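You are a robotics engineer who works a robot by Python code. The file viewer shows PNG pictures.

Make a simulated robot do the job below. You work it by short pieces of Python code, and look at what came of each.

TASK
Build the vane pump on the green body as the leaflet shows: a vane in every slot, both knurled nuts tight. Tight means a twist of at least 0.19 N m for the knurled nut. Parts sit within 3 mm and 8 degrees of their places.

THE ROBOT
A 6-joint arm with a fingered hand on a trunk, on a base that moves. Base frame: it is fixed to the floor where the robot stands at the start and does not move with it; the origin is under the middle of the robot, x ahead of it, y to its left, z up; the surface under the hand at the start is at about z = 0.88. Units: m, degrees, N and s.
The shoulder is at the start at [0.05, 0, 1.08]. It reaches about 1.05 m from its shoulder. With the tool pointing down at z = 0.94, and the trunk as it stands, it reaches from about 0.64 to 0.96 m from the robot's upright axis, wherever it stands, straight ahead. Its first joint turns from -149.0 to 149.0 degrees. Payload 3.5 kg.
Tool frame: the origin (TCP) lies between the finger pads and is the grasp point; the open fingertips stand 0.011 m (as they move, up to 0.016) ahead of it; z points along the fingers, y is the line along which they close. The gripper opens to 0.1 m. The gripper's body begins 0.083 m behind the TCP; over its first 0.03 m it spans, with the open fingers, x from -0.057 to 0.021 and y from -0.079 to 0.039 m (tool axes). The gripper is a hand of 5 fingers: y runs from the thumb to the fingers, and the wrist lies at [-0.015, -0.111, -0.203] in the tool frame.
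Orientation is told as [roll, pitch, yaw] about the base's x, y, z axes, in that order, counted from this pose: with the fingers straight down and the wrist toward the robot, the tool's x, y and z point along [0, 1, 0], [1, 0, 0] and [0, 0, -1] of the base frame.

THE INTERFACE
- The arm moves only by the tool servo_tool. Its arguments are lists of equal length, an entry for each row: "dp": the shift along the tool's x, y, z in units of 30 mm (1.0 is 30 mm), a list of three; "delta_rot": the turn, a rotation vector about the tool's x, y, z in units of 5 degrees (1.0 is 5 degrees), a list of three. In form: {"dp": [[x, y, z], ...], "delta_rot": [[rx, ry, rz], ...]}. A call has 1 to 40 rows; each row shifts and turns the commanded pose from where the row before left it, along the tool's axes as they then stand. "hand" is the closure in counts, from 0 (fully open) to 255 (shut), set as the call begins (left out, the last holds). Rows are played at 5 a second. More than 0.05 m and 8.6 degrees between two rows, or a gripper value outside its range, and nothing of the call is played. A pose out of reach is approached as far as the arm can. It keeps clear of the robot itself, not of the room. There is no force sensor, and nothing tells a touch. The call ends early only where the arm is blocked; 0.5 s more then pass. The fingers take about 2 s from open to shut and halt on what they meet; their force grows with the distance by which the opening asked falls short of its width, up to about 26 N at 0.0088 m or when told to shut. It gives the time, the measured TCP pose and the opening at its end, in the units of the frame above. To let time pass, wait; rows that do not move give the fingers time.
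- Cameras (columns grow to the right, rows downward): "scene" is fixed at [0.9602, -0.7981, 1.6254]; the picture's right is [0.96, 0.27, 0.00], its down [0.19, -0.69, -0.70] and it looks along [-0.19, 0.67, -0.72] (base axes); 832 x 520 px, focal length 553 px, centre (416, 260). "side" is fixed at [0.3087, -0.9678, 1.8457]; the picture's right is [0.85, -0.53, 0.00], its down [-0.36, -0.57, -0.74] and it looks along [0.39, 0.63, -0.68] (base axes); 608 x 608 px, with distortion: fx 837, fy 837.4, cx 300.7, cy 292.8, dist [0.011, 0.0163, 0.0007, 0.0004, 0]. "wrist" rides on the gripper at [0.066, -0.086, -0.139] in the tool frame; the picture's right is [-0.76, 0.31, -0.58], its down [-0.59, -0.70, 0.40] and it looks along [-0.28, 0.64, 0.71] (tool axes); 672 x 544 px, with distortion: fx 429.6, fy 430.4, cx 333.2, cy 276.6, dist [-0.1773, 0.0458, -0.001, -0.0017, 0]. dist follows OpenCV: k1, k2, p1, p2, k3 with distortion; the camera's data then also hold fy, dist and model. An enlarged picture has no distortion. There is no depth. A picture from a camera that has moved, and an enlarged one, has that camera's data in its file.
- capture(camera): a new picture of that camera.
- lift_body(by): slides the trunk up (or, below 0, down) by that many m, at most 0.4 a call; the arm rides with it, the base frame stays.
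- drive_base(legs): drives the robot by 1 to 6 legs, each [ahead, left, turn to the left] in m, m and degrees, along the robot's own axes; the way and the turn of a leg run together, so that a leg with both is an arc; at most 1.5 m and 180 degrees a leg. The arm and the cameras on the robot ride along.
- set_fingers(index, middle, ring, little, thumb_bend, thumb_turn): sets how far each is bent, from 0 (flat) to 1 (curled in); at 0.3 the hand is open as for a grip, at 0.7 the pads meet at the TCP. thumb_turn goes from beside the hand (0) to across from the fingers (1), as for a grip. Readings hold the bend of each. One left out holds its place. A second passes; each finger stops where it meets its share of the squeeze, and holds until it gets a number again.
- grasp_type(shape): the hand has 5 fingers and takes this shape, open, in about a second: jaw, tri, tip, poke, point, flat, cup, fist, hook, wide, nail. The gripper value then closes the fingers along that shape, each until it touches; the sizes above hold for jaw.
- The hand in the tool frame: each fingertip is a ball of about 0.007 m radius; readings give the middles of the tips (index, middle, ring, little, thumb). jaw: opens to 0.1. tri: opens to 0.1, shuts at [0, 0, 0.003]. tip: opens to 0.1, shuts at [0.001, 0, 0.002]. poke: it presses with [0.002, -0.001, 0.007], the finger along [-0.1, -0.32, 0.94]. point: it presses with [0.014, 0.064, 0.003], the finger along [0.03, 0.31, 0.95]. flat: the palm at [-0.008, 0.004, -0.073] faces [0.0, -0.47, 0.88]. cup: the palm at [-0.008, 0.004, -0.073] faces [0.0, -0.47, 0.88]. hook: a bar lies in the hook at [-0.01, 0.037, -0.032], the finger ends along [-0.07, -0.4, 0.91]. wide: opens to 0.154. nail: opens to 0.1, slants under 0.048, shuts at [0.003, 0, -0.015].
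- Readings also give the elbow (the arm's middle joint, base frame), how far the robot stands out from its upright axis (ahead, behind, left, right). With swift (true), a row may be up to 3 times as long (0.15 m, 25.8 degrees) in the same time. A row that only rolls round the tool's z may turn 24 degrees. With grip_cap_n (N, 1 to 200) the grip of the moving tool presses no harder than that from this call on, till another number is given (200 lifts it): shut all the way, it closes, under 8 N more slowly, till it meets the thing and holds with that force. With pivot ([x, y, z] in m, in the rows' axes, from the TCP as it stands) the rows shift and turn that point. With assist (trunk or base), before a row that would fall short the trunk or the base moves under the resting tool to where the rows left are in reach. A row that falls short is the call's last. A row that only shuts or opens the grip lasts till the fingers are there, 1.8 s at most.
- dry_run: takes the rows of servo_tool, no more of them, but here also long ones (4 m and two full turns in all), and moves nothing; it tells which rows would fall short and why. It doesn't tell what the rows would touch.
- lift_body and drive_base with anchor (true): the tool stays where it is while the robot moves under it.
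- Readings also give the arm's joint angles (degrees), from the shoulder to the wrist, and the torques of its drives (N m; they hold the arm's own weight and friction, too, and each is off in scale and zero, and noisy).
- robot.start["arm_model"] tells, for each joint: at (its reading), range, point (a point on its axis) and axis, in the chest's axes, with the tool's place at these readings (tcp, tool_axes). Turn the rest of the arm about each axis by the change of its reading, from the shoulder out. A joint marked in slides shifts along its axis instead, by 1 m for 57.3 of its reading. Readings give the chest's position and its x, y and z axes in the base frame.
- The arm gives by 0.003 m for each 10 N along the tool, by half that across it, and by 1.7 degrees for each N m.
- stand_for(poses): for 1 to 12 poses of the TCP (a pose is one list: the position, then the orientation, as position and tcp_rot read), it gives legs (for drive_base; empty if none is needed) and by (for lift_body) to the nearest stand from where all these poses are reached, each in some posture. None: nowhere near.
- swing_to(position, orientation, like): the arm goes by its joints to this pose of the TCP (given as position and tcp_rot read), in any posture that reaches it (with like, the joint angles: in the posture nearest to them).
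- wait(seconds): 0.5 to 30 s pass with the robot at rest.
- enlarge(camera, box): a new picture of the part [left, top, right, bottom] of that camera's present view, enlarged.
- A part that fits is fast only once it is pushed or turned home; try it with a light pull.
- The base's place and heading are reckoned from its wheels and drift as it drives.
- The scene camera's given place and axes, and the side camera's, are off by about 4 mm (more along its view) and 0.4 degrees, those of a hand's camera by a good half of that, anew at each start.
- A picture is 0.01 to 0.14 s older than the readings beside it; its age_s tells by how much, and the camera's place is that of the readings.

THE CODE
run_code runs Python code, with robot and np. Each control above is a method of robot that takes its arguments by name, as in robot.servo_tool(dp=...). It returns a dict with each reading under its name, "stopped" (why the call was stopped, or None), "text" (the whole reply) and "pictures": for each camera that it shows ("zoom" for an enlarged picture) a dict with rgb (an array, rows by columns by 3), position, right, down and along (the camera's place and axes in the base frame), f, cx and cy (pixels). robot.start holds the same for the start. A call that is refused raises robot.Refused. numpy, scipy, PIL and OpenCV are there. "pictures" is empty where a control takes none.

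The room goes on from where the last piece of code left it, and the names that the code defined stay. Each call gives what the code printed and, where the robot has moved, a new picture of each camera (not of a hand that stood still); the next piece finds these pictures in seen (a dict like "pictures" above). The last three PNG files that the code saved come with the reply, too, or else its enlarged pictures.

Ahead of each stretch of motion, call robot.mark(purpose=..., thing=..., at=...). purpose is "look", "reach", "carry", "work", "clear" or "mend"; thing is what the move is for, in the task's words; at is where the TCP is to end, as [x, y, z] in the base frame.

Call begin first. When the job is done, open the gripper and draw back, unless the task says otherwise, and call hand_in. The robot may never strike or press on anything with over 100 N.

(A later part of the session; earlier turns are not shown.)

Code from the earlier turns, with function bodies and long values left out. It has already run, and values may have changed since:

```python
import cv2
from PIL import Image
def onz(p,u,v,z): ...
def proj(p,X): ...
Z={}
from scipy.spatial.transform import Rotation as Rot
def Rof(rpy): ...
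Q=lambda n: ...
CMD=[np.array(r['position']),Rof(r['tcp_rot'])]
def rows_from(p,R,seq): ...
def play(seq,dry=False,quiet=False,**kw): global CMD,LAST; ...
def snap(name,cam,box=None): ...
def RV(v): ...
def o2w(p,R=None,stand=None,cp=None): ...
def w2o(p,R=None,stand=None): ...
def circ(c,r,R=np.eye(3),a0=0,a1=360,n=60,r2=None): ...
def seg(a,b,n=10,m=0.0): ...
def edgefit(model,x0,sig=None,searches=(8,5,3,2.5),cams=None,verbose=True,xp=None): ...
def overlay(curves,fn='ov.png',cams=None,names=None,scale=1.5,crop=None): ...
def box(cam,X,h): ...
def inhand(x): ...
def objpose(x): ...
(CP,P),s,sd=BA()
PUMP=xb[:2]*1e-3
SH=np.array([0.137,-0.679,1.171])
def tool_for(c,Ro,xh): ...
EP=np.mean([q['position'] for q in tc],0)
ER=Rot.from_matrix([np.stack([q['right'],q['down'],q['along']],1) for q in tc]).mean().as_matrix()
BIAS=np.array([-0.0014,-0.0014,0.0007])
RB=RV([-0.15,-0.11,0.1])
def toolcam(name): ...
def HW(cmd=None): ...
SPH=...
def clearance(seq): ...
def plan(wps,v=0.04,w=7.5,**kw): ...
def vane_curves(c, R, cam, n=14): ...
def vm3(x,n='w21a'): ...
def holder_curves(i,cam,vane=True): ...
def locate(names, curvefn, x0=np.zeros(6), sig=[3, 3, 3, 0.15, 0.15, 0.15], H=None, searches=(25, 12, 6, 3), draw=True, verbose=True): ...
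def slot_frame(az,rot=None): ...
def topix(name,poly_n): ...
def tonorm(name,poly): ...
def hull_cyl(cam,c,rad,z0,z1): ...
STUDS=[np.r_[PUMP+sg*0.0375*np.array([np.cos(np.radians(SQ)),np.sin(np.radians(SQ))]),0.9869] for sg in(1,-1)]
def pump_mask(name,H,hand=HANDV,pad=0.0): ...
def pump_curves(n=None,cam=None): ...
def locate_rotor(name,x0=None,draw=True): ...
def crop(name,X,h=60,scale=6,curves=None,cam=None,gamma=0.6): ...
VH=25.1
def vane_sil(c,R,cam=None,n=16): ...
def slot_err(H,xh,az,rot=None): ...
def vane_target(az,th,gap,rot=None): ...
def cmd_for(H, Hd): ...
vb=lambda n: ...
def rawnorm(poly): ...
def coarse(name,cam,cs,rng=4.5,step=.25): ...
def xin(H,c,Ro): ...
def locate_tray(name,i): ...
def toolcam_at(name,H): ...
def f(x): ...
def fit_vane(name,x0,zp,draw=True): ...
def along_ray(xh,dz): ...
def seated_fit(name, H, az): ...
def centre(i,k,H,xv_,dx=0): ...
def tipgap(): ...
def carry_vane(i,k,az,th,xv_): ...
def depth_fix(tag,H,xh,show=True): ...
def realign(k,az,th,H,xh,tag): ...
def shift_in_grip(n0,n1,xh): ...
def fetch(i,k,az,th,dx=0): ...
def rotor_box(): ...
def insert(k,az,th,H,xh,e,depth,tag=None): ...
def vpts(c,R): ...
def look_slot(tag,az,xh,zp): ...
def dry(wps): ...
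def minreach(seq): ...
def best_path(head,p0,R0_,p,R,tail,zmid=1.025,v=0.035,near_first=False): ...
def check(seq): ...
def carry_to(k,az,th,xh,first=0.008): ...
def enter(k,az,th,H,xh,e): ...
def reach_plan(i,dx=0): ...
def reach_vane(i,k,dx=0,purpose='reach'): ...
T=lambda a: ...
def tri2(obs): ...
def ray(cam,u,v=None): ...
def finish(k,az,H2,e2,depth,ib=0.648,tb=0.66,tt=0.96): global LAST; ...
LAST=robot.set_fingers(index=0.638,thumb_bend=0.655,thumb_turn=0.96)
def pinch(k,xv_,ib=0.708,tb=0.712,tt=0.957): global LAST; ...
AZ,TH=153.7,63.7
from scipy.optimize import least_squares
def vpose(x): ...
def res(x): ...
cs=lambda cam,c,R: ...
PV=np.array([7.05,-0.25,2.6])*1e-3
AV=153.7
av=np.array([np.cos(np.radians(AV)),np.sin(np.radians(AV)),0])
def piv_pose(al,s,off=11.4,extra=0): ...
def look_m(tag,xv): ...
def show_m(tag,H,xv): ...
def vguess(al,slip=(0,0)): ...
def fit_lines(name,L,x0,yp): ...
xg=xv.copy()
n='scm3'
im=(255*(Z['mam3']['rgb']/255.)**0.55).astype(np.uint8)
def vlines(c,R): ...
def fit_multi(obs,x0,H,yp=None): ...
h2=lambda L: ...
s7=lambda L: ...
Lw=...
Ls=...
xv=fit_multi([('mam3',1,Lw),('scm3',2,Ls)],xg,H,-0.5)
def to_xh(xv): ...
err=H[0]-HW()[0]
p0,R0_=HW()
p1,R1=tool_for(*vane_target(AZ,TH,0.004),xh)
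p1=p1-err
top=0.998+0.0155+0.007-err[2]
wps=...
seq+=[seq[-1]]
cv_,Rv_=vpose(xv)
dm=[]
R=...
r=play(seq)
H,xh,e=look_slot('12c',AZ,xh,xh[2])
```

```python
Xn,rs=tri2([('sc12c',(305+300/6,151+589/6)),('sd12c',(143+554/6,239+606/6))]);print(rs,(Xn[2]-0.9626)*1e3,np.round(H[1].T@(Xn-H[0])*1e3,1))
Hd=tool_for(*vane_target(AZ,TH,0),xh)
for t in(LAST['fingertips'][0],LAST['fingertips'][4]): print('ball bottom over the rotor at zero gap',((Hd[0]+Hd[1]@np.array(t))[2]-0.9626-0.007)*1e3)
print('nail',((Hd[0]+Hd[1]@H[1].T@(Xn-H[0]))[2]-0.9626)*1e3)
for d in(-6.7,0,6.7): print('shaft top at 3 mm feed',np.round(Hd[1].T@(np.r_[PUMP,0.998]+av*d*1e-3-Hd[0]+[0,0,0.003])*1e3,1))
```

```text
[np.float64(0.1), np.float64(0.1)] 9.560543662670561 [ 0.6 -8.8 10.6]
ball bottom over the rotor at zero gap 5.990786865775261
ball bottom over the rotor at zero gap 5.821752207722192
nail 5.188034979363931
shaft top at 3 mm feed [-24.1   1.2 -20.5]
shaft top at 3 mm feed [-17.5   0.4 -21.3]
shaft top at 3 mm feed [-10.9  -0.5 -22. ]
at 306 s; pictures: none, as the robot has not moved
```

```python
xh0=xh.copy();ch,Rh=inhand(xh);bt=ch+Rh@[0,0,-VH*1e-3]
xe=xh.copy();xe[4]=9.8;xe[:3]=(bt-inhand(xe)[1]@[0,0,-VH*1e-3])*1e3
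EMEAN=np.array([-0.0004,0.0008,0.0018]);cw,Rw,e=slot_err(H,xe,AZ)
H2,e2=enter(12,AZ,TH,H,xe,e);print(shift_in_grip('a12c','ia12',xh0))
overlay([('ia12',cv) for cv in vane_sil(*inhand(xh0))],'in.png',cams={'ia12':toolcam('ia12')},scale=1)
snap('scz','scene',box('scene',np.r_[PUMP,0.972],70));snap('sdz','side',box('side',np.r_[PUMP,0.972],51));X=slot_frame(AZ)[0]+[0,0,0.005]
Image.fromarray(np.hstack([crop(n,X,84,4) for n in('scz','sdz')])).save('c.png')
```

```text
vane bottom vs slot: radial 0.11 across -0.66 gap 3.97 | yaw 0.04 lean radial 0.48 across 0.02
t 307.3 pos [ 0.4953 -0.204   0.9735] rot [-9.7, 4.1, 56.1] err mm [ 0.  -1.7  2.1] deg [-0.21  0.04 -0.3 ] w 0.0001 stop None
fit [-0.34  0.5   1.92  0.06  0.08 -0.27] n 52 of 264 medabs 0.29 sd [0.19 0.04 0.28 0.14 0.14 0.14]
hand vs wanted [-0.14 -0.46 -0.06] torque 13.44
vane bottom vs slot: radial -0.05 across 0.47 gap -4.04 | yaw 0.02 lean radial -0.12 across 0.01
  shift in grip (mm in picture) [-0.13  0.13] match 0.98
(np.float64(0.18856180831641267), 0.9758573174476624)
scz crop origin 285 152 scale 4
sdz crop origin 128 242 scale 4
at 307 s; pictures: scene, wrist, side, in.png, c.png
```

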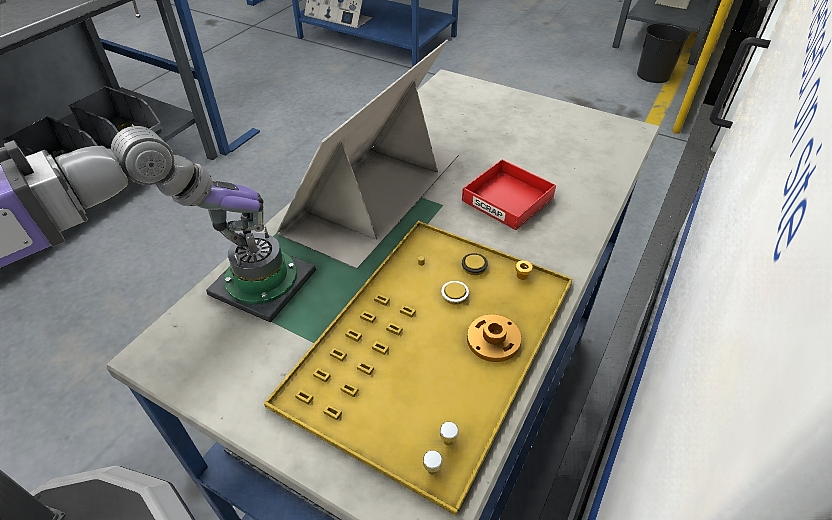

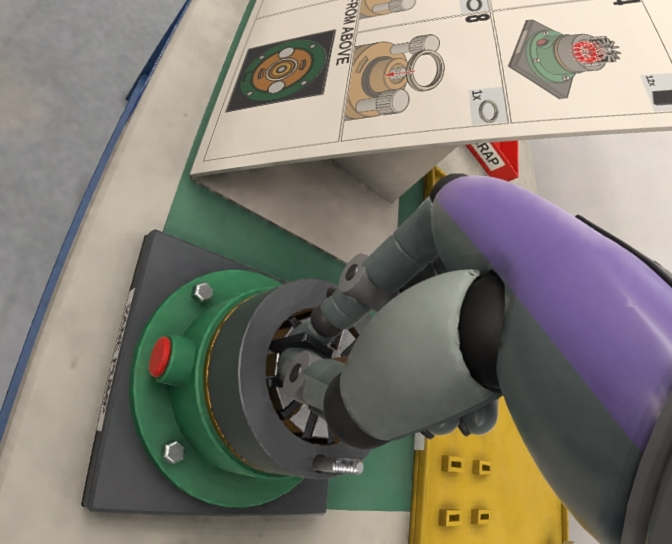

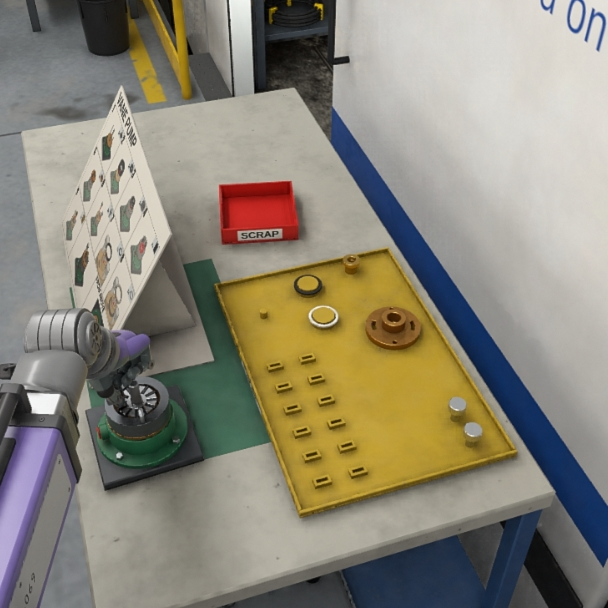

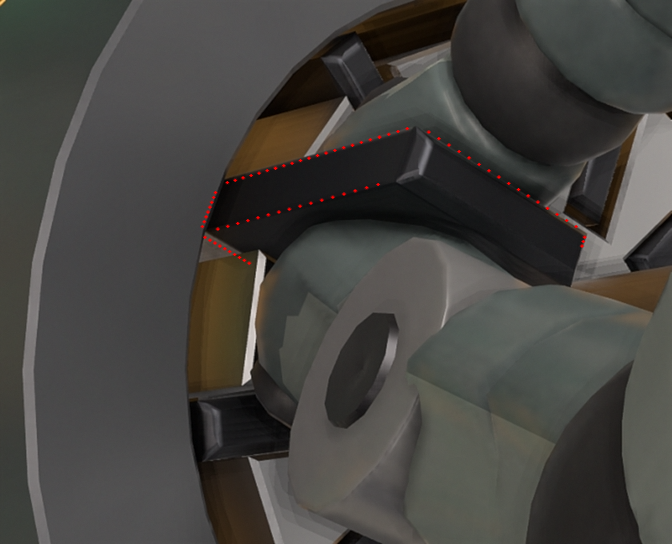

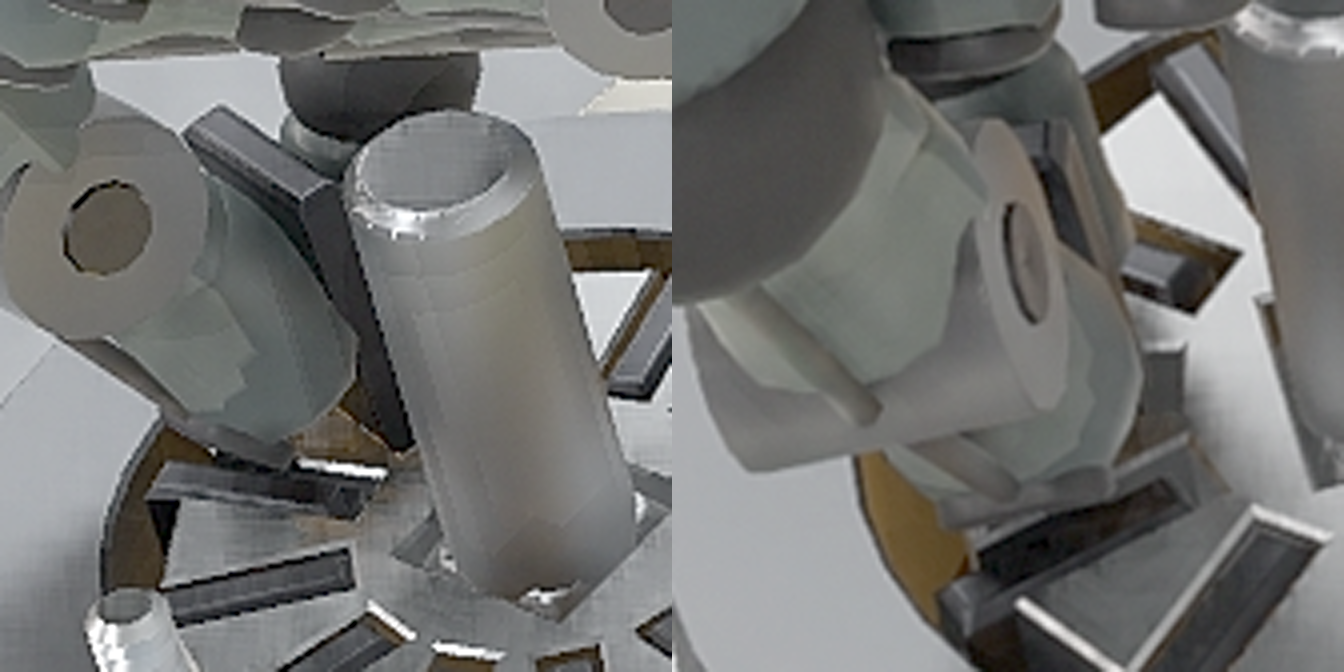

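```python
b=finish(12,AZ,H2,np.array([0,0,-4.0]),4.0,0.662,0.662,0.96)
```

```text
gap 3.1 [0.009, 0.0094, 0.0019] [0.0044, -0.0077, 0.0022] [0.68, 1.0, 0.99, 1.0, 0.67, 0.99]
fit [-0.55  0.58  1.5   0.02  0.03 -0.15] n 47 of 264 medabs 0.29 sd [0.2  0.04 0.3  0.14 0.14 0.15]
brightness up the slot [64 67 69 70 75 78 80 82 81 80 74 67 64 62 66 74 79 83 88 91 94]
at 309 s; pictures: scene, wrist, side, rel.png
```

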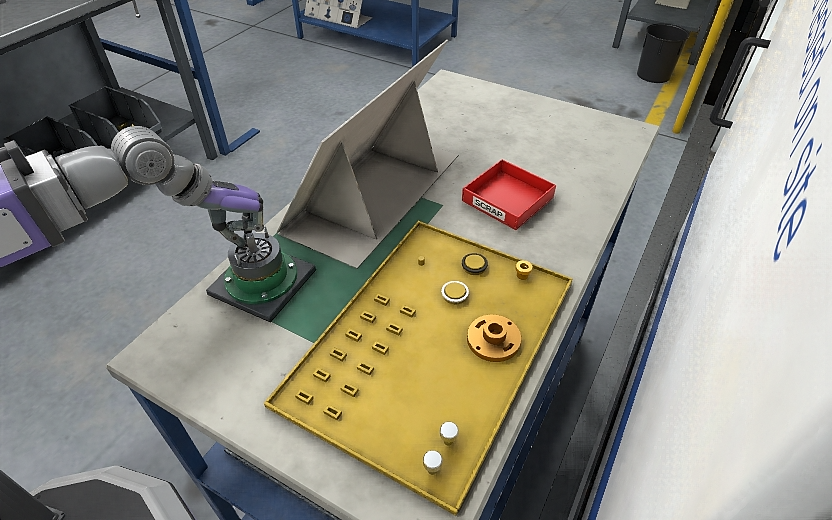

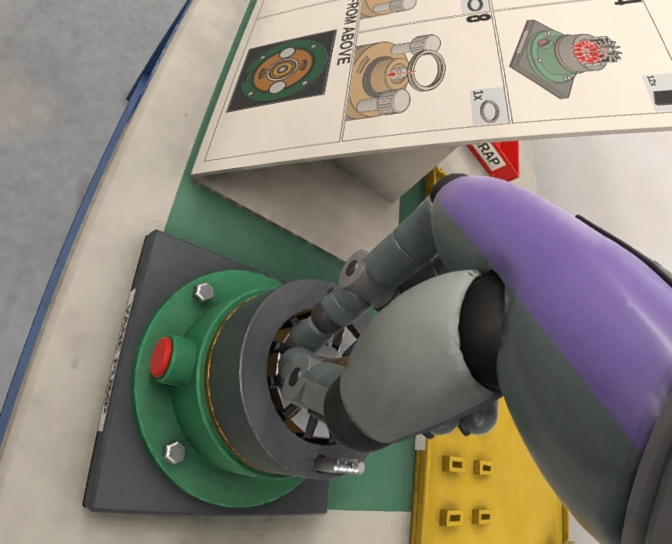

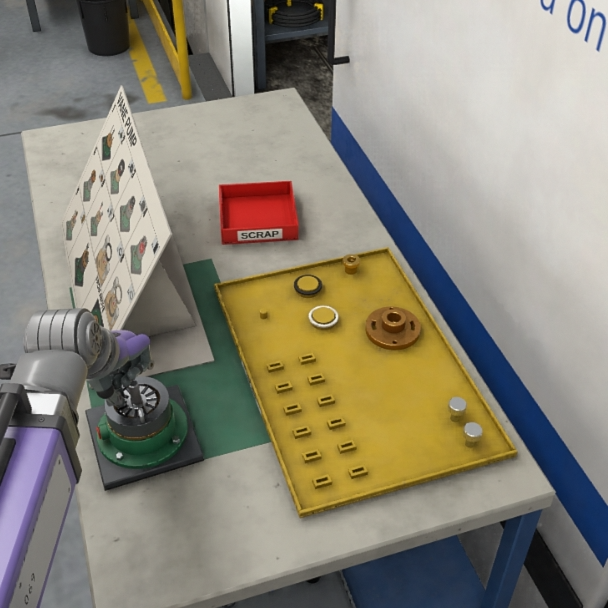

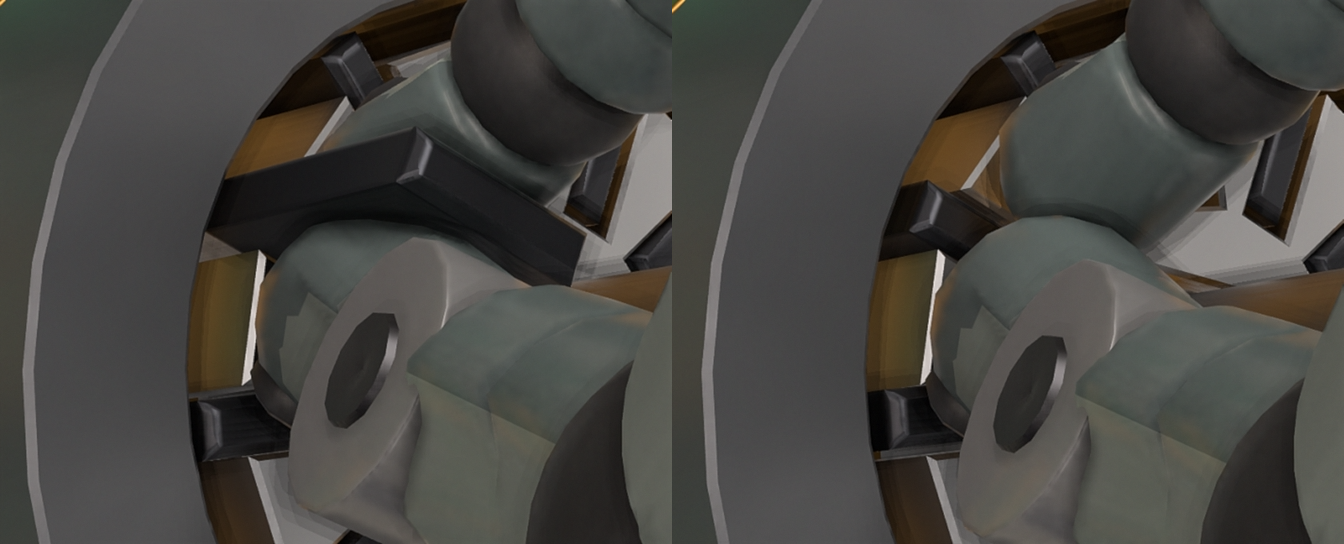

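```python
C0=np.array([0.9328,-0.239,0.9])
snap('cv_sc','scene',box('scene',C0,70));snap('cv_sd','side',box('side',C0,51));snap('lf','wrist',[215,15,345,120])
Image.fromarray(np.hstack([crop(n,C0,210,2) for n in('cv_sc','cv_sd')])).save('c.png')
Image.fromarray(Z['lf']['rgb']).save('d.png')
print([k for k in Z if k[0] in 'wW' or 'leaf' in k][:80])
```

```text
cv_sc crop origin 208 50 scale 2
cv_sd crop origin 95 96 scale 2
['w0a', 'w0b', 'w0c', 'leaf', 'w1a', 'w1b', 'w1c', 'w2', 'w2a', 'w2b', 'w2c', 'w3a', 'w4a', 'w5a', 'w5b', 'w5c', 'w5d', 'w6a', 'w7a', 'w8a', 'w9a', 'w9c', 'w9d', 'w10a', 'w10b', 'w11a', 'w12a', 'w13a', 'w14a', 'w15a', 'w16a', 'w17a', 'w18a', 'w19a', 'w20a', 'w20b', 'w20c', 'w20d', 'w21a', 'w22a', 'w23a', 'w23b', 'w23c', 'w23d', 'w24a', 'w24b', 'w25a', 'w25b', 'w25c', 'w26a', 'w26b', 'w27a', 'w28b']
at 309 s; pictures: c.png, d.png
```

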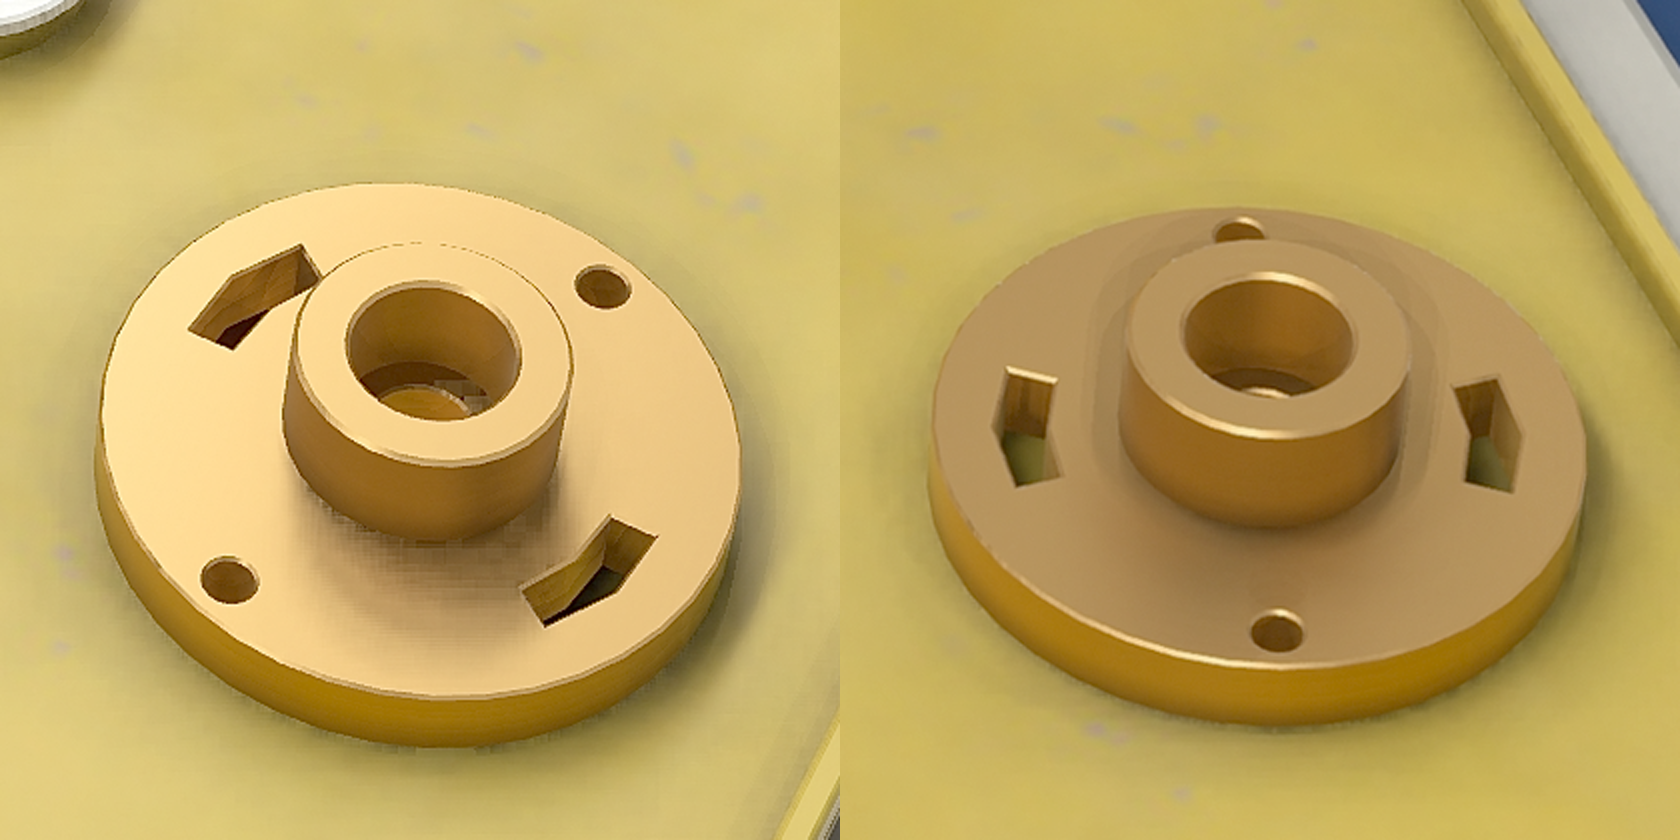

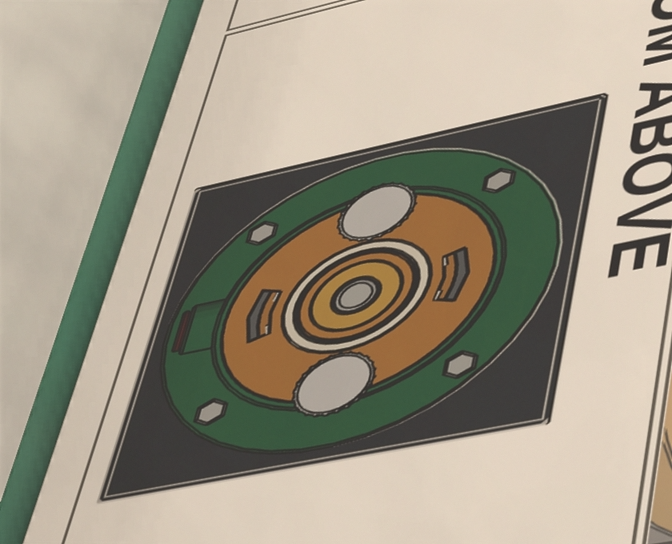

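```python
def arc_facing(c,R,cam,r,half,n,far=False):
    d=R.T@(cam['position']-c);a=np.degrees(np.arctan2(d[1],d[0]))+(180 if far else 0);return circ(c,r*1e-3,R,a0=a-half,a1=a+half,n=n)
def cyl_sides(c,R,cam,r,z0,z1,n=8):
    d=R.T@(cam['position']-c);a=np.arctan2(d[1],d[0]);b=np.arccos(min(r*1e-3/np.hypot(d[0],d[1]),0.999))
    return [c+seg([r*np.cos(a+s*b),r*np.sin(a+s*b),z0],[r*np.cos(a+s*b),r*np.sin(a+s*b),z1],n,0.12)*1e-3@R.T for s in(1,-1)]
def cover_curves(c,R,cam,g=None,hub=True):
    Rp,T,Rh,Hh,Rb,rh,dh=COV if g is None else g;up=R[:,2]*1e-3
    o=[arc_facing(c-up*.4,R,cam,Rp,85,60,True),arc_facing(c-up*(T-.4),R,cam,Rp,70,50),arc_facing(c-up*.5,R,cam,Rp,70,40)]
    for sg in(1,-1): o.append(arc_facing(c+R@[sg*dh*1e-3,0,0]-up*.4,R,cam,rh,175,22,True))
    if hub:
        o+=[arc_facing(c+up*(Hh-.5),R,cam,Rh,175,60),arc_facing(c+up*(Hh-.5),R,cam,Rb,175,40),arc_facing(c,R,cam,Rh,70,24)]+cyl_sides(c,R,cam,Rh,0,Hh)
    return o
names=['cv_sc','cv_sd'];cams={n:Q(n) for n in names}
m=lambda x:[(n,cv) for n in names for cv in cover_curves(*objpose(np.r_[x[:3],0,0,x[3]]),cams[n],x[4:])]
x=edgefit(m,[932.8,-239,898,57.2,44,12,18.5,17.5,11,3.5,37.5],sig=[5]*11,cams=cams,searches=(8,5,3,2.5))
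overlay(m(x),'ov.png',cams=cams,scale=1.3);COV=x[4:].copy();COVX=np.r_[x[:3],0,0,x[3]]
```

```text
fit [ 933.13 -238.68  897.48   57.32   43.7    12.27   18.92   17.84   11.31    3.58   37.43] n 647 of 668 medabs 0.42 sd [0.03 0.05 0.07 0.1  0.03 0.09 0.03 0.06 0.04 0.05 0.07]
at 309 s; pictures: ov.png
```

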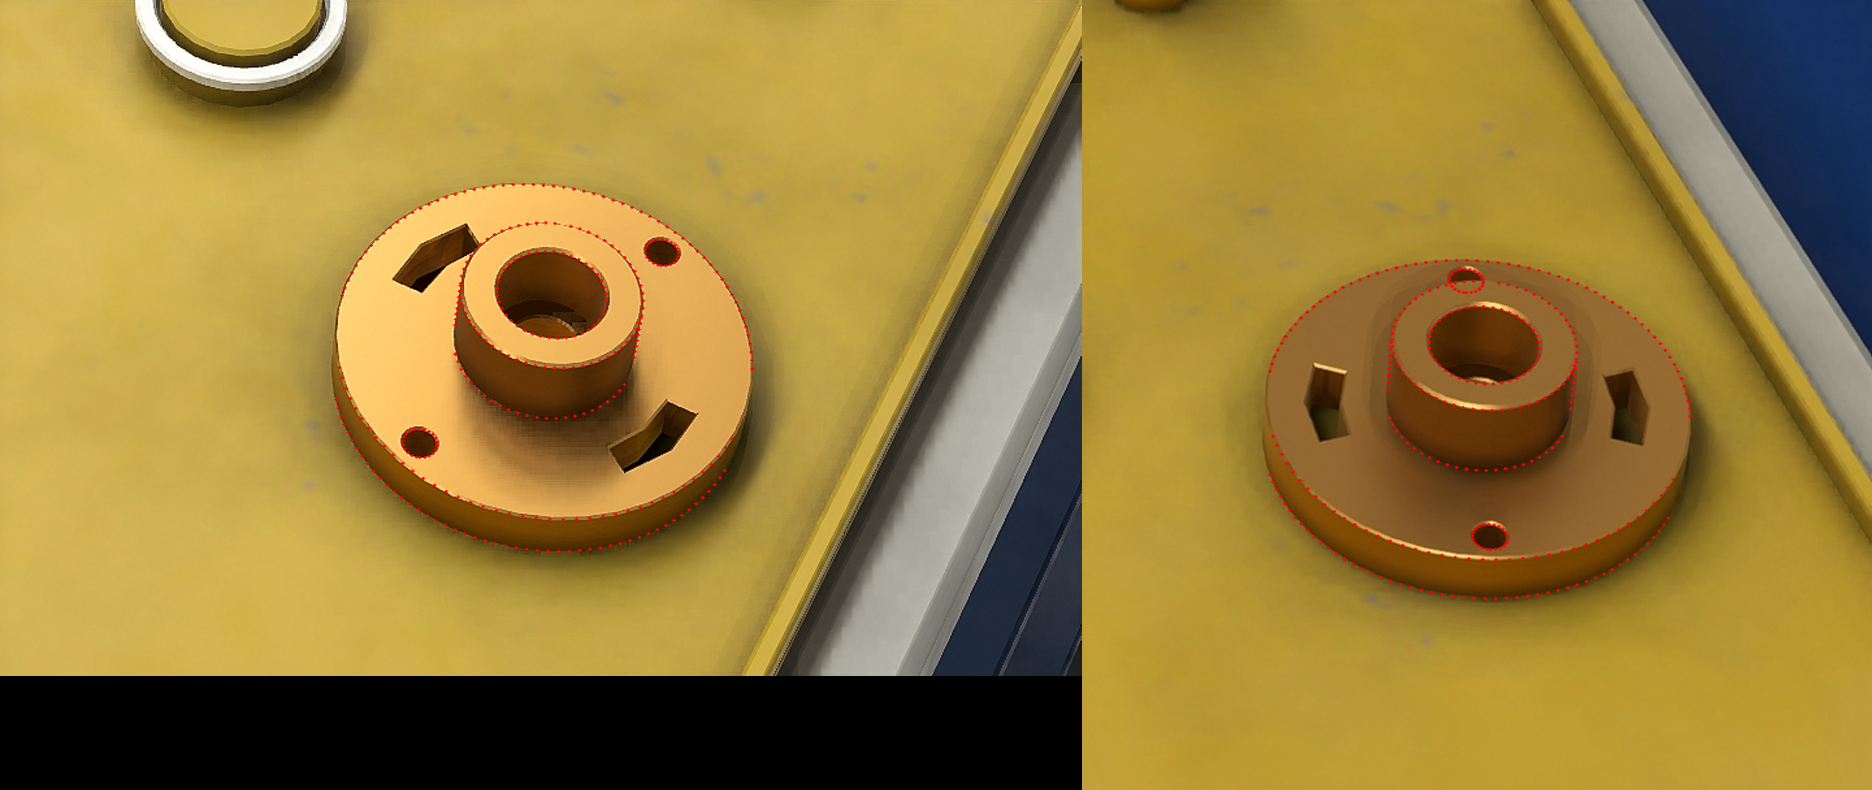

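```python
print(BIAS,np.round(Rot.from_matrix(RB).as_rotvec(degrees=True),2),CP,SH,SPH)
w0=dict(Z['S0wrist']);Hq=o2w(np.array([0.523,-0.1992,0.978]),Rof([-3.0,3.8,-59.4]))
w0['position']=Hq[0]+Hq[1]@EP;w0['right'],w0['down'],w0['along']=(Hq[1]@ER).T
for uv in[(425,182),(440,200),(584,62),(660,150),(402,135),(425,170),(505,420),(420,483),(600,483),(430,530)]:
    o,d=ray(w0,*uv);print(uv,np.round(d,2),np.round(onz(w0,*uv,0)[:2],2))
for uv in[(0,520),(40,490),(110,467),(170,510),(190,520),(205,470),(590,520),(640,290)]: print('scene',uv,np.round(onz(Q('S0scene'),*uv,0)[:2],2))
print([k for k in Z if Z[k]['cam']=='wrist' and Z[k]['f']<500])
```

```text
[-0.0014 -0.0014  0.0007] [-0.15 -0.11  0.1 ] {'scene': array([ 0.3033, -0.2776, -0.0062,  0.2956, -0.1924,  0.0714]), 'side': array([-0.6415, -0.823 , -1.6286, -0.3   , -0.1505, -0.0406]), 'wrist': array([ 2.9705,  2.0081,  1.5489,  0.0559,  0.115 , -0.0572]), 'st1': array([ -1.3832, -10.7813,   0.1758]), 'sh-1': array([-0.0587, -0.0582,  0.2685,  0.0451, -0.0896, -0.0197]), 'sh1': array([-0.533 , -0.2949,  0.0255, -0.0158,  0.0415, -0.1115]), 'sh2': array([ 0.1508,  0.2269, -0.2306,  0.05  , -0.0064, -0.0262]), 'sh6': array([ 0.6282,  0.0613, -0.1001, -0.0018, -0.0018,  0.1082]), 'sh15': array([-0.1912, -0.0126,  0.0554, -0.0567, -0.0316,  0.1067])} [ 0.137 -0.679  1.171] [([0.066, -0.086, -0.139], 0.035), ([-0.015, -0.111, -0.203], 0.06), ([-0.015, -0.07, -0.15], 0.05), ([-0.015, -0.01, -0.1], 0.045), ([-0.015, 0.025, -0.07], 0.04), ([0, 0.035, -0.02], 0.025), ([0, -0.04, -0.04], 0.025), ([0, 0, 0], 0.015)]
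(425, 182) [ 0.13 -0.85 -0.51] [ 0.82 -1.97]
(440, 200) [ 0.07 -0.86 -0.5 ] [ 0.71 -2.02]
(584, 62) [ 0.18 -0.98 -0.13] [ 2.11 -8.67]
(660, 150) [-0.04 -1.   -0.08] [ -0.04 -13.51]
(402, 135) [ 0.24 -0.83 -0.5 ] [ 1.08 -1.98]
(425, 170) [ 0.15 -0.85 -0.5 ] [ 0.88 -2.02]
(505, 420) [-0.42 -0.74 -0.52] [-0.34 -1.7 ]
(420, 483) [-0.46 -0.58 -0.68] [-0.21 -1.07]
(600, 483) [-0.58 -0.73 -0.37] [-1.21 -2.33]
(430, 530) [-0.54 -0.53 -0.66] [-0.37 -1.01]
scene (0, 520) [-0.33 -0.56]
scene (40, 490) [-0.29 -0.46]
scene (110, 467) [-0.13 -0.35]
scene (170, 510) [ 0.11 -0.41]
scene (190, 520) [ 0.18 -0.42]
scene (205, 470) [ 0.15 -0.28]
scene (590, 520) [ 1.27 -0.11]
scene (640, 290) [1.41 0.82]
['S0wrist', 'w2']
at 309 s; pictures: none, as the robot has not moved
```

```python
def drytxt(wps):
    dp,dr=rows_from(CMD[0],CMD[1],[w2o(a,Rof([0,0,b]) if np.isscalar(b) else b) for a,b in wps]);return robot.dry_run(dp=dp,delta_rot=dr)['text']
D=np.array([0.37,-0.18,0])
for nm,s_ in(('stud1',STUDS[0]),('stud2',STUDS[1])):
    p=np.r_[s_[:2],1.0];print(nm,np.round(p,3))
    for ys in(np.arange(90,-61,-10),np.arange(90,201,10)):
        t=drytxt([(p-D+[0,0,0.05],70)]+[(p-D,float(y)) for y in ys]);print('  ',list(ys),'\n  ',t[:420].replace('\n',' | '))
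    print('  leaflet',[(y,round(clearance([w2o(p,Rof([0,0,y]))])[0],3)) for y in range(-60,201,20)])
```

```text
stud1 [ 0.513 -0.184  1.   ]
   [np.int64(90), np.int64(80), np.int64(70), np.int64(60), np.int64(50), np.int64(40), np.int64(30), np.int64(20), np.int64(10), np.int64(0), np.int64(-10), np.int64(-20), np.int64(-30), np.int64(-40), np.int64(-50), np.int64(-60)] 
   would fall short: row 15, 16, 17 (row 15: joint 5 at its end (1 is at the shoulder); short by 0.002 m and 6.0 degrees; no clear posture reaches the last pose from here; it does with the base -0.318 m ahead and 0.318 to the left; it does with the tool turned by [13.0, 7.0, 0.0] degrees about the base axes; with assist the robot looks for a place from which the rows are in reach) | fingertips at the last pose, as now ben
   [np.int64(90), np.int64(100), np.int64(110), np.int64(120), np.int64(130), np.int64(140), np.int64(150), np.int64(160), np.int64(170), np.int64(180), np.int64(190), np.int64(200)] 
   would fall short: row 10, 11, 12, 13 (row 10: the arm would meet the robot's body; short by 0.001 m and 5.0 degrees; another posture of the arm reaches the last pose; with assist the robot looks for a place from which the rows are in reach) | fingertips at the last pose, as now bent (base frame): [[0.141, -0.002, 0.999], [0.159, 0.022, 1.046], [0.157, 0.036, 1.05], [0.151, 0.044, 1.057], [0.152, 0.004, 0.999]]
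  leaflet [(-60, np.float64(0.044)), (-40, np.float64(0.057)), (-20, np.float64(0.054)), (0, np.float64(0.041)), (20, np.float64(0.03)), (40, np.float64(0.022)), (60, np.float64(0.017)), (80, np.float64(0.018)), (100, np.float64(0.02)), (120, np.float64(0.027)), (140, np.float64(0.034)), (160, np.float64(0.019)), (180, np.float64(-0.0)), (200, np.float64(-0.005))]
stud2 [ 0.499 -0.257  1.   ]
   [np.int64(90), np.int64(80), np.int64(70), np.int64(60), np.int64(50), np.int64(40), np.int64(30), np.int64(20), np.int64(10), np.int64(0), np.int64(-10), np.int64(-20), np.int64(-30), np.int64(-40), np.int64(-50), np.int64(-60)] 
   would fall short: row 1, 15, 16, 17 (row 1: joint 3 at its end (1 is at the shoulder); short by 0.323 m and 14.0 degrees; no clear posture reaches the last pose from here; it does with the tool turned by [13.0, 7.0, 0.0] degrees about the base axes; with assist the robot looks for a place from which the rows are in reach) | fingertips at the last pose, as now bent (base frame): [[0.138, -0.068, 0.999], [0.112, -0.055, 
   [np.int64(90), np.int64(100), np.int64(110), np.int64(120), np.int64(130), np.int64(140), np.int64(150), np.int64(160), np.int64(170), np.int64(180), np.int64(190), np.int64(200)] 
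   would fall short: row 1, 10, 11, 12, 13 (row 1: joint 3 at its end (1 is at the shoulder); short by 0.323 m and 14.0 degrees; another posture of the arm reaches the last pose; with assist the robot looks for a place from which the rows are in reach) | fingertips at the last pose, as now bent (base frame): [[0.126, -0.075, 0.999], [0.144, -0.052, 1.046], [0.142, -0.037, 1.05], [0.136, -0.03, 1.057], [0.138, -0.07, 0.999
  leaflet [(-60, np.float64(0.059)), (-40, np.float64(0.091)), (-20, np.float64(0.125)), (0, np.float64(0.116)), (20, np.float64(0.105)), (40, np.float64(0.097)), (60, np.float64(0.091)), (80, np.float64(0.086)), (100, np.float64(0.086)), (120, np.float64(0.089)), (140, np.float64(0.096)), (160, np.float64(0.092)), (180, np.float64(0.062)), (200, np.float64(0.033))]
at 309 s; pictures: scene, wrist, side
```

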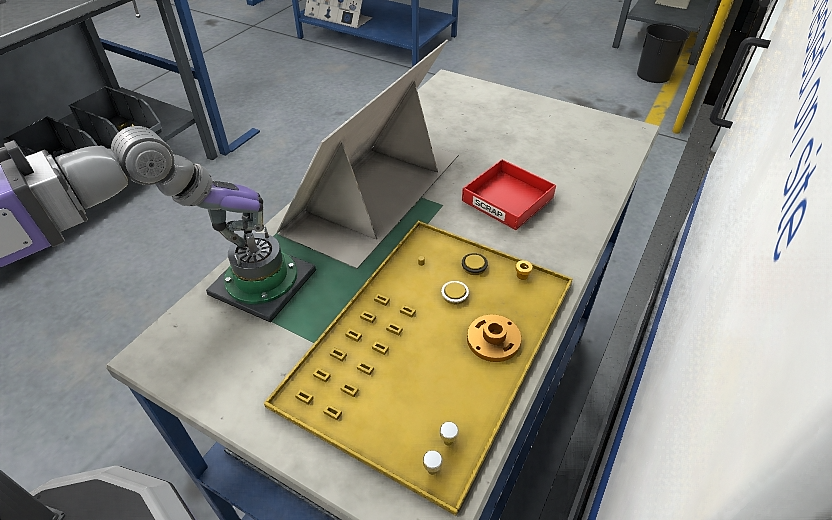

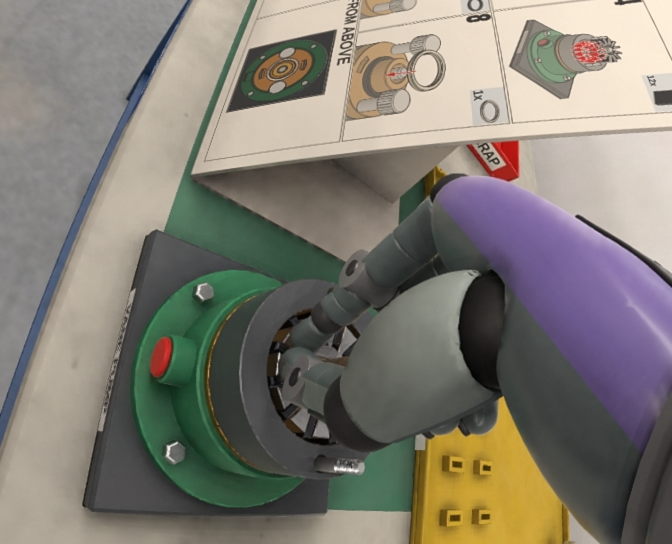

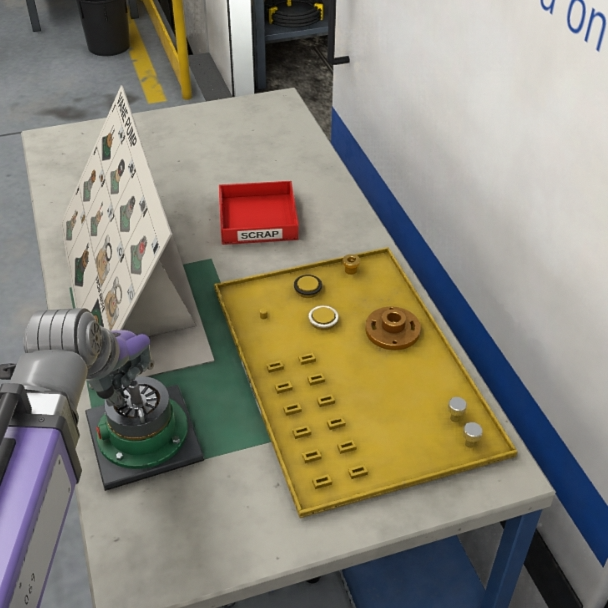

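```python
snap('base','scene',[0,350,272,520]);Image.fromarray((255*(Z['base']['rgb']/255.)**0.6).astype(np.uint8)).save('c.png')
bc=o2w([0.0866,-0.6778,0])[:2]
for z in(0.2,0.3,0.4): print(z,[(np.round(onz(Q('S0scene'),*uv,z)[:2]-bc,2)) for uv in[(5,500),(40,490),(110,467),(150,487),(178,518)]])
print(robot.start['text'][:1500])
```

```text
0.2 [array([-0.29,  0.14]), array([-0.22,  0.19]), array([-0.08,  0.29]), array([0.05, 0.27]), array([0.16, 0.22])]
0.3 [array([-0.21,  0.12]), array([-0.14,  0.16]), array([-0.02,  0.26]), array([0.11, 0.24]), array([0.21, 0.2 ])]
0.4 [array([-0.12,  0.11]), array([-0.07,  0.14]), array([0.05, 0.23]), array([0.17, 0.22]), array([0.26, 0.17])]
time_s: 0.0
position: [0.7415, 0.0546, 1.1961]
tcp_rot: [0.0, 0.0, 0.0]
grip_width: 0.0999
shape: jaw
bend: [0.3, 0.3, 0.3, 0.3, 0.3, 0.98]
fingertips: [[0.0063, 0.0551, -0.0004], [-0.0109, 0.0571, 0.0046], [-0.0279, 0.0567, 0.0004], [-0.0434, 0.053, -0.0207], [0.0001, -0.0574, 0.0028]]
joint angles: [-3.8, 118.9, 0.0, 10.5, -2.3, -81.9, 3.4]
joint torques: [-0.41, 17.11, -1.16, 12.04, 0.08, 0.88, -0.02]
elbow: [0.5411, 0.0337, 1.352]
trunk travel left (down, up): [-0.575, 0.135]
robot x, y, heading: [0.0008, -0.0019, -0.2]
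stands out: [0.813, 0.31, 0.31, 0.31]
chest position: [0.001, -0.0001, 1.0794]
chest axes: [[1.0, 0.0, -0.0008], [0.0, 1.0, -0.0008], [0.0008, 0.0008, 1.0]]
at 309 s; pictures: c.png
```

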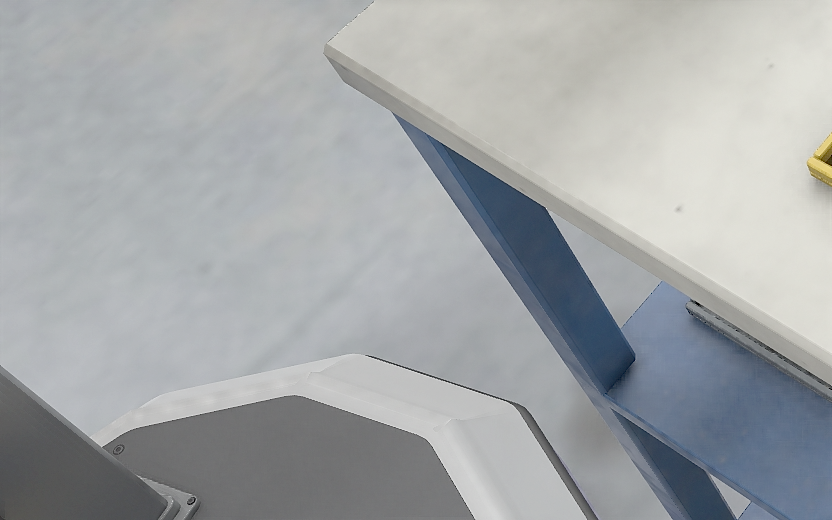

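```python
p0,R0_=HW();p1=np.array([0.515,-0.232,1.04]);R1=Rof([0,0,35])
seq=plan([(p0+av*0.001+[0,0,0.012],R0_),(p0*[1,1,0]+[0.001,0,1.018],R0_),(p1,R1)],v=0.018,w=7)
print(len(seq),minreach(seq),clearance(seq));print(dry([(p1,R1)]))
```

```text
8 0.49110164691369507 (np.float64(0.04693901758473292), (0, 4))
every row is in reach
at 309 s; pictures: scene, wrist, side
```

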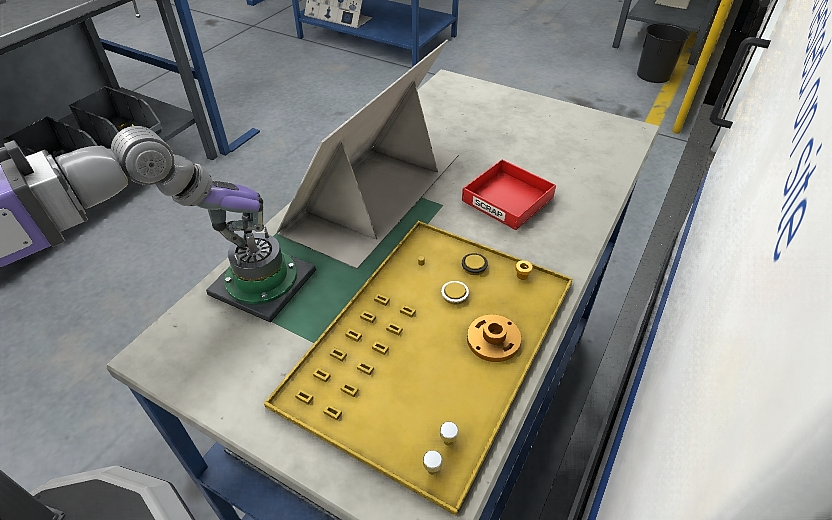

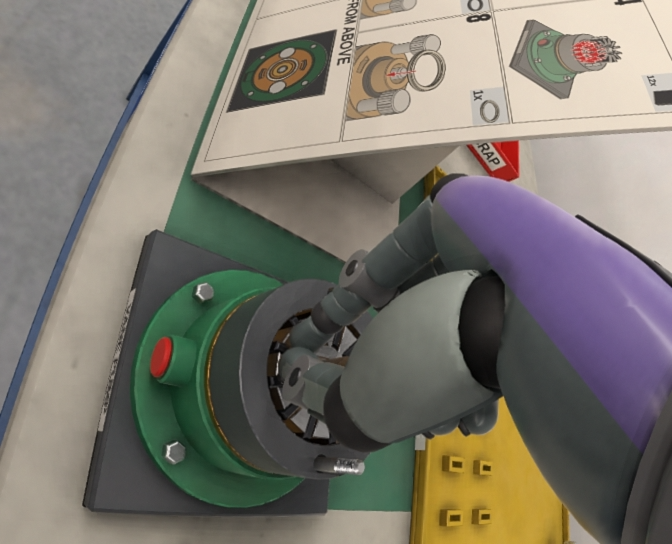

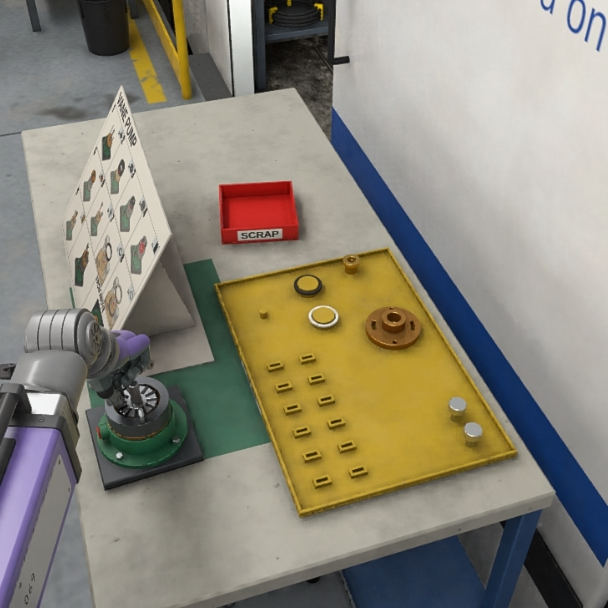

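```python
p1=np.array([0.538,-0.228,1.035]);R1=Rof([0,0,30])
seq=plan([(p0+av*0.001+[0,0,0.012],R0_),(p0*[1,1,0]+[0.001,0,1.018],R0_),(p1,R1)],v=0.02,w=7.5);check(seq);assert clearance(seq)[0]>0.03
robot.mark(purpose='clear',thing='vane 12',at=w2o(p1).tolist());r=play(seq)
snap('vall','wrist',rotor_box());snap('vsc','scene',box('scene',np.r_[PUMP,0.965],70));snap('vsd','side',box('side',np.r_[PUMP,0.965],51))
Image.fromarray(np.hstack([Z['vall']['rgb'][:544],crop('vsc',np.r_[PUMP,0.965],136,2),crop('vsd',np.r_[PUMP,0.965],136,2)])).save('c.png')
```

```text
t 310.6 pos [ 0.5402 -0.2166  1.0369] rot [0.0, 0.1, 29.7] err mm [-0.7 -1.   2.6] deg [-0.2  -0.02 -0.02] w 0.011 stop None
vsc crop origin 282 123 scale 2
vsd crop origin 169 171 scale 2
at 311 s; pictures: scene, wrist, side, c.png
```

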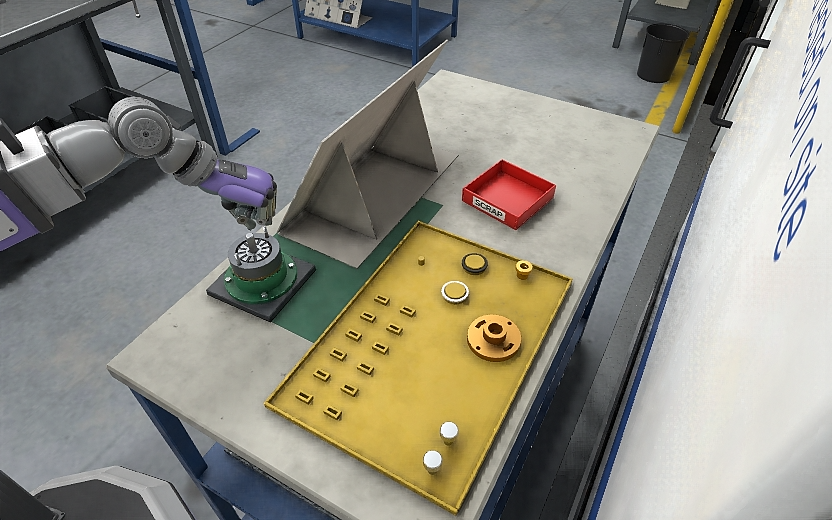

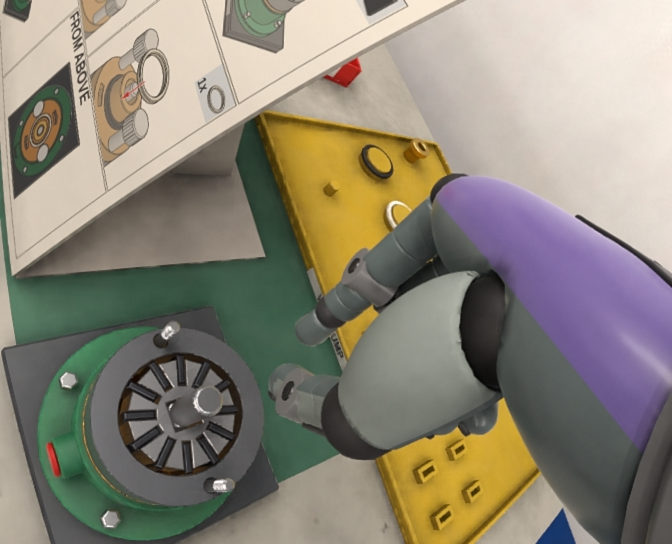

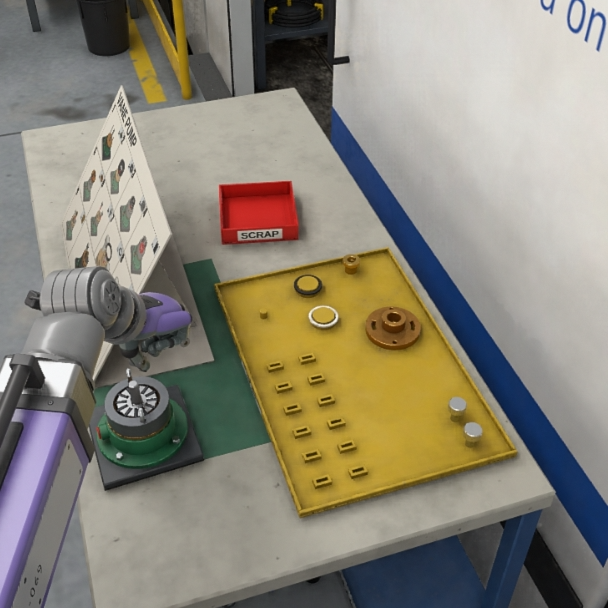

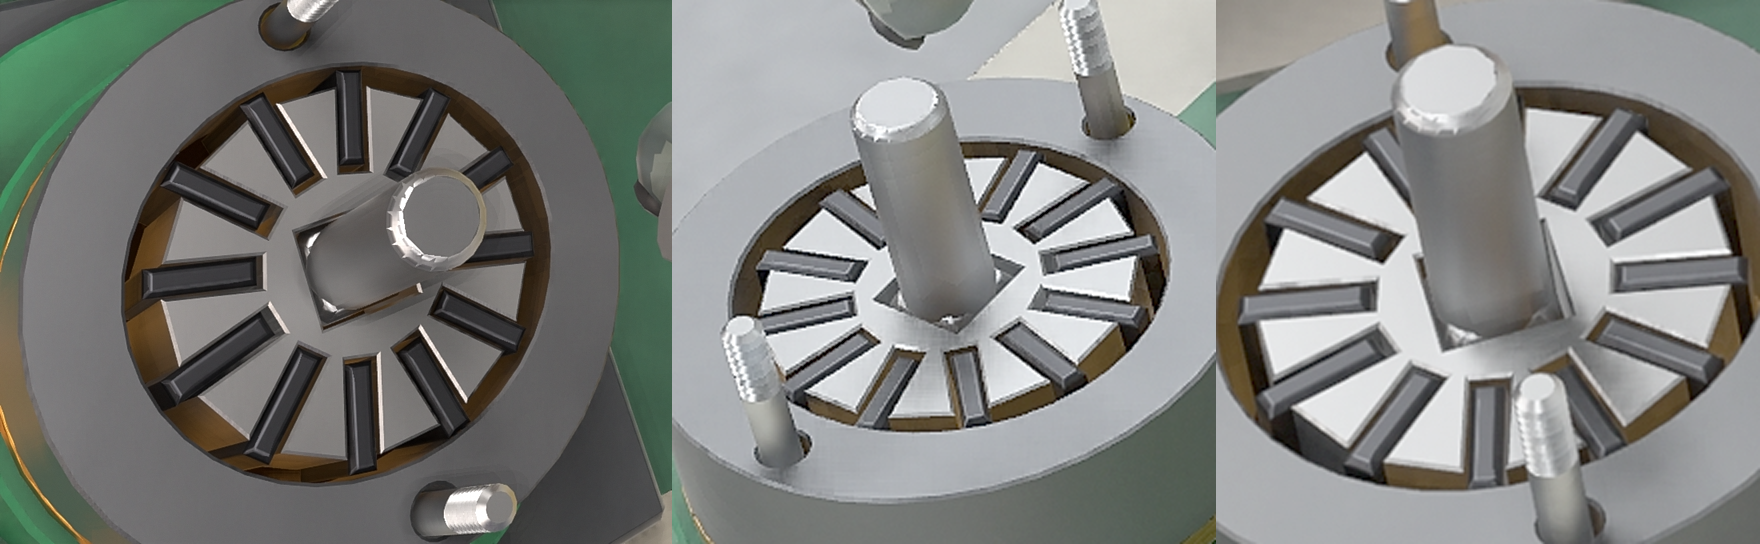

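```python
PT={'nut':np.array([0.897,-0.455,0.905]),'blk':np.array([0.869,-0.0845,0.9]),'wht':np.array([0.85,-0.162,0.9]),'bsh':np.array([0.958,-0.083,0.9])}
for k,X in PT.items(): snap(k+'_sc','scene',box('scene',X,70));snap(k+'_sd','side',box('side',X,51))
Image.fromarray(np.hstack([crop('nut'+s,PT['nut'],220,2) for s in('_sc','_sd')])).save('c.png')
Image.fromarray(np.vstack([np.hstack([crop(k+s,PT[k],100,3) for k in('blk','wht','bsh')]) for s in('_sc','_sd')])).save('d.png')
snap('lf2','wrist',[70,20,240,170]);Image.fromarray(Z['lf2']['rgb']).save('e.png')
```

```text
nut_sc crop origin 196 41 scale 2
nut_sd crop origin 84 83 scale 2
blk_sc crop origin 314 161 scale 3
wht_sc crop origin 317 161 scale 3
bsh_sc crop origin 317 160 scale 3
blk_sd crop origin 204 207 scale 3
wht_sd crop origin 201 203 scale 3
bsh_sd crop origin 205 202 scale 3
at 311 s; pictures: c.png, d.png, e.png
```

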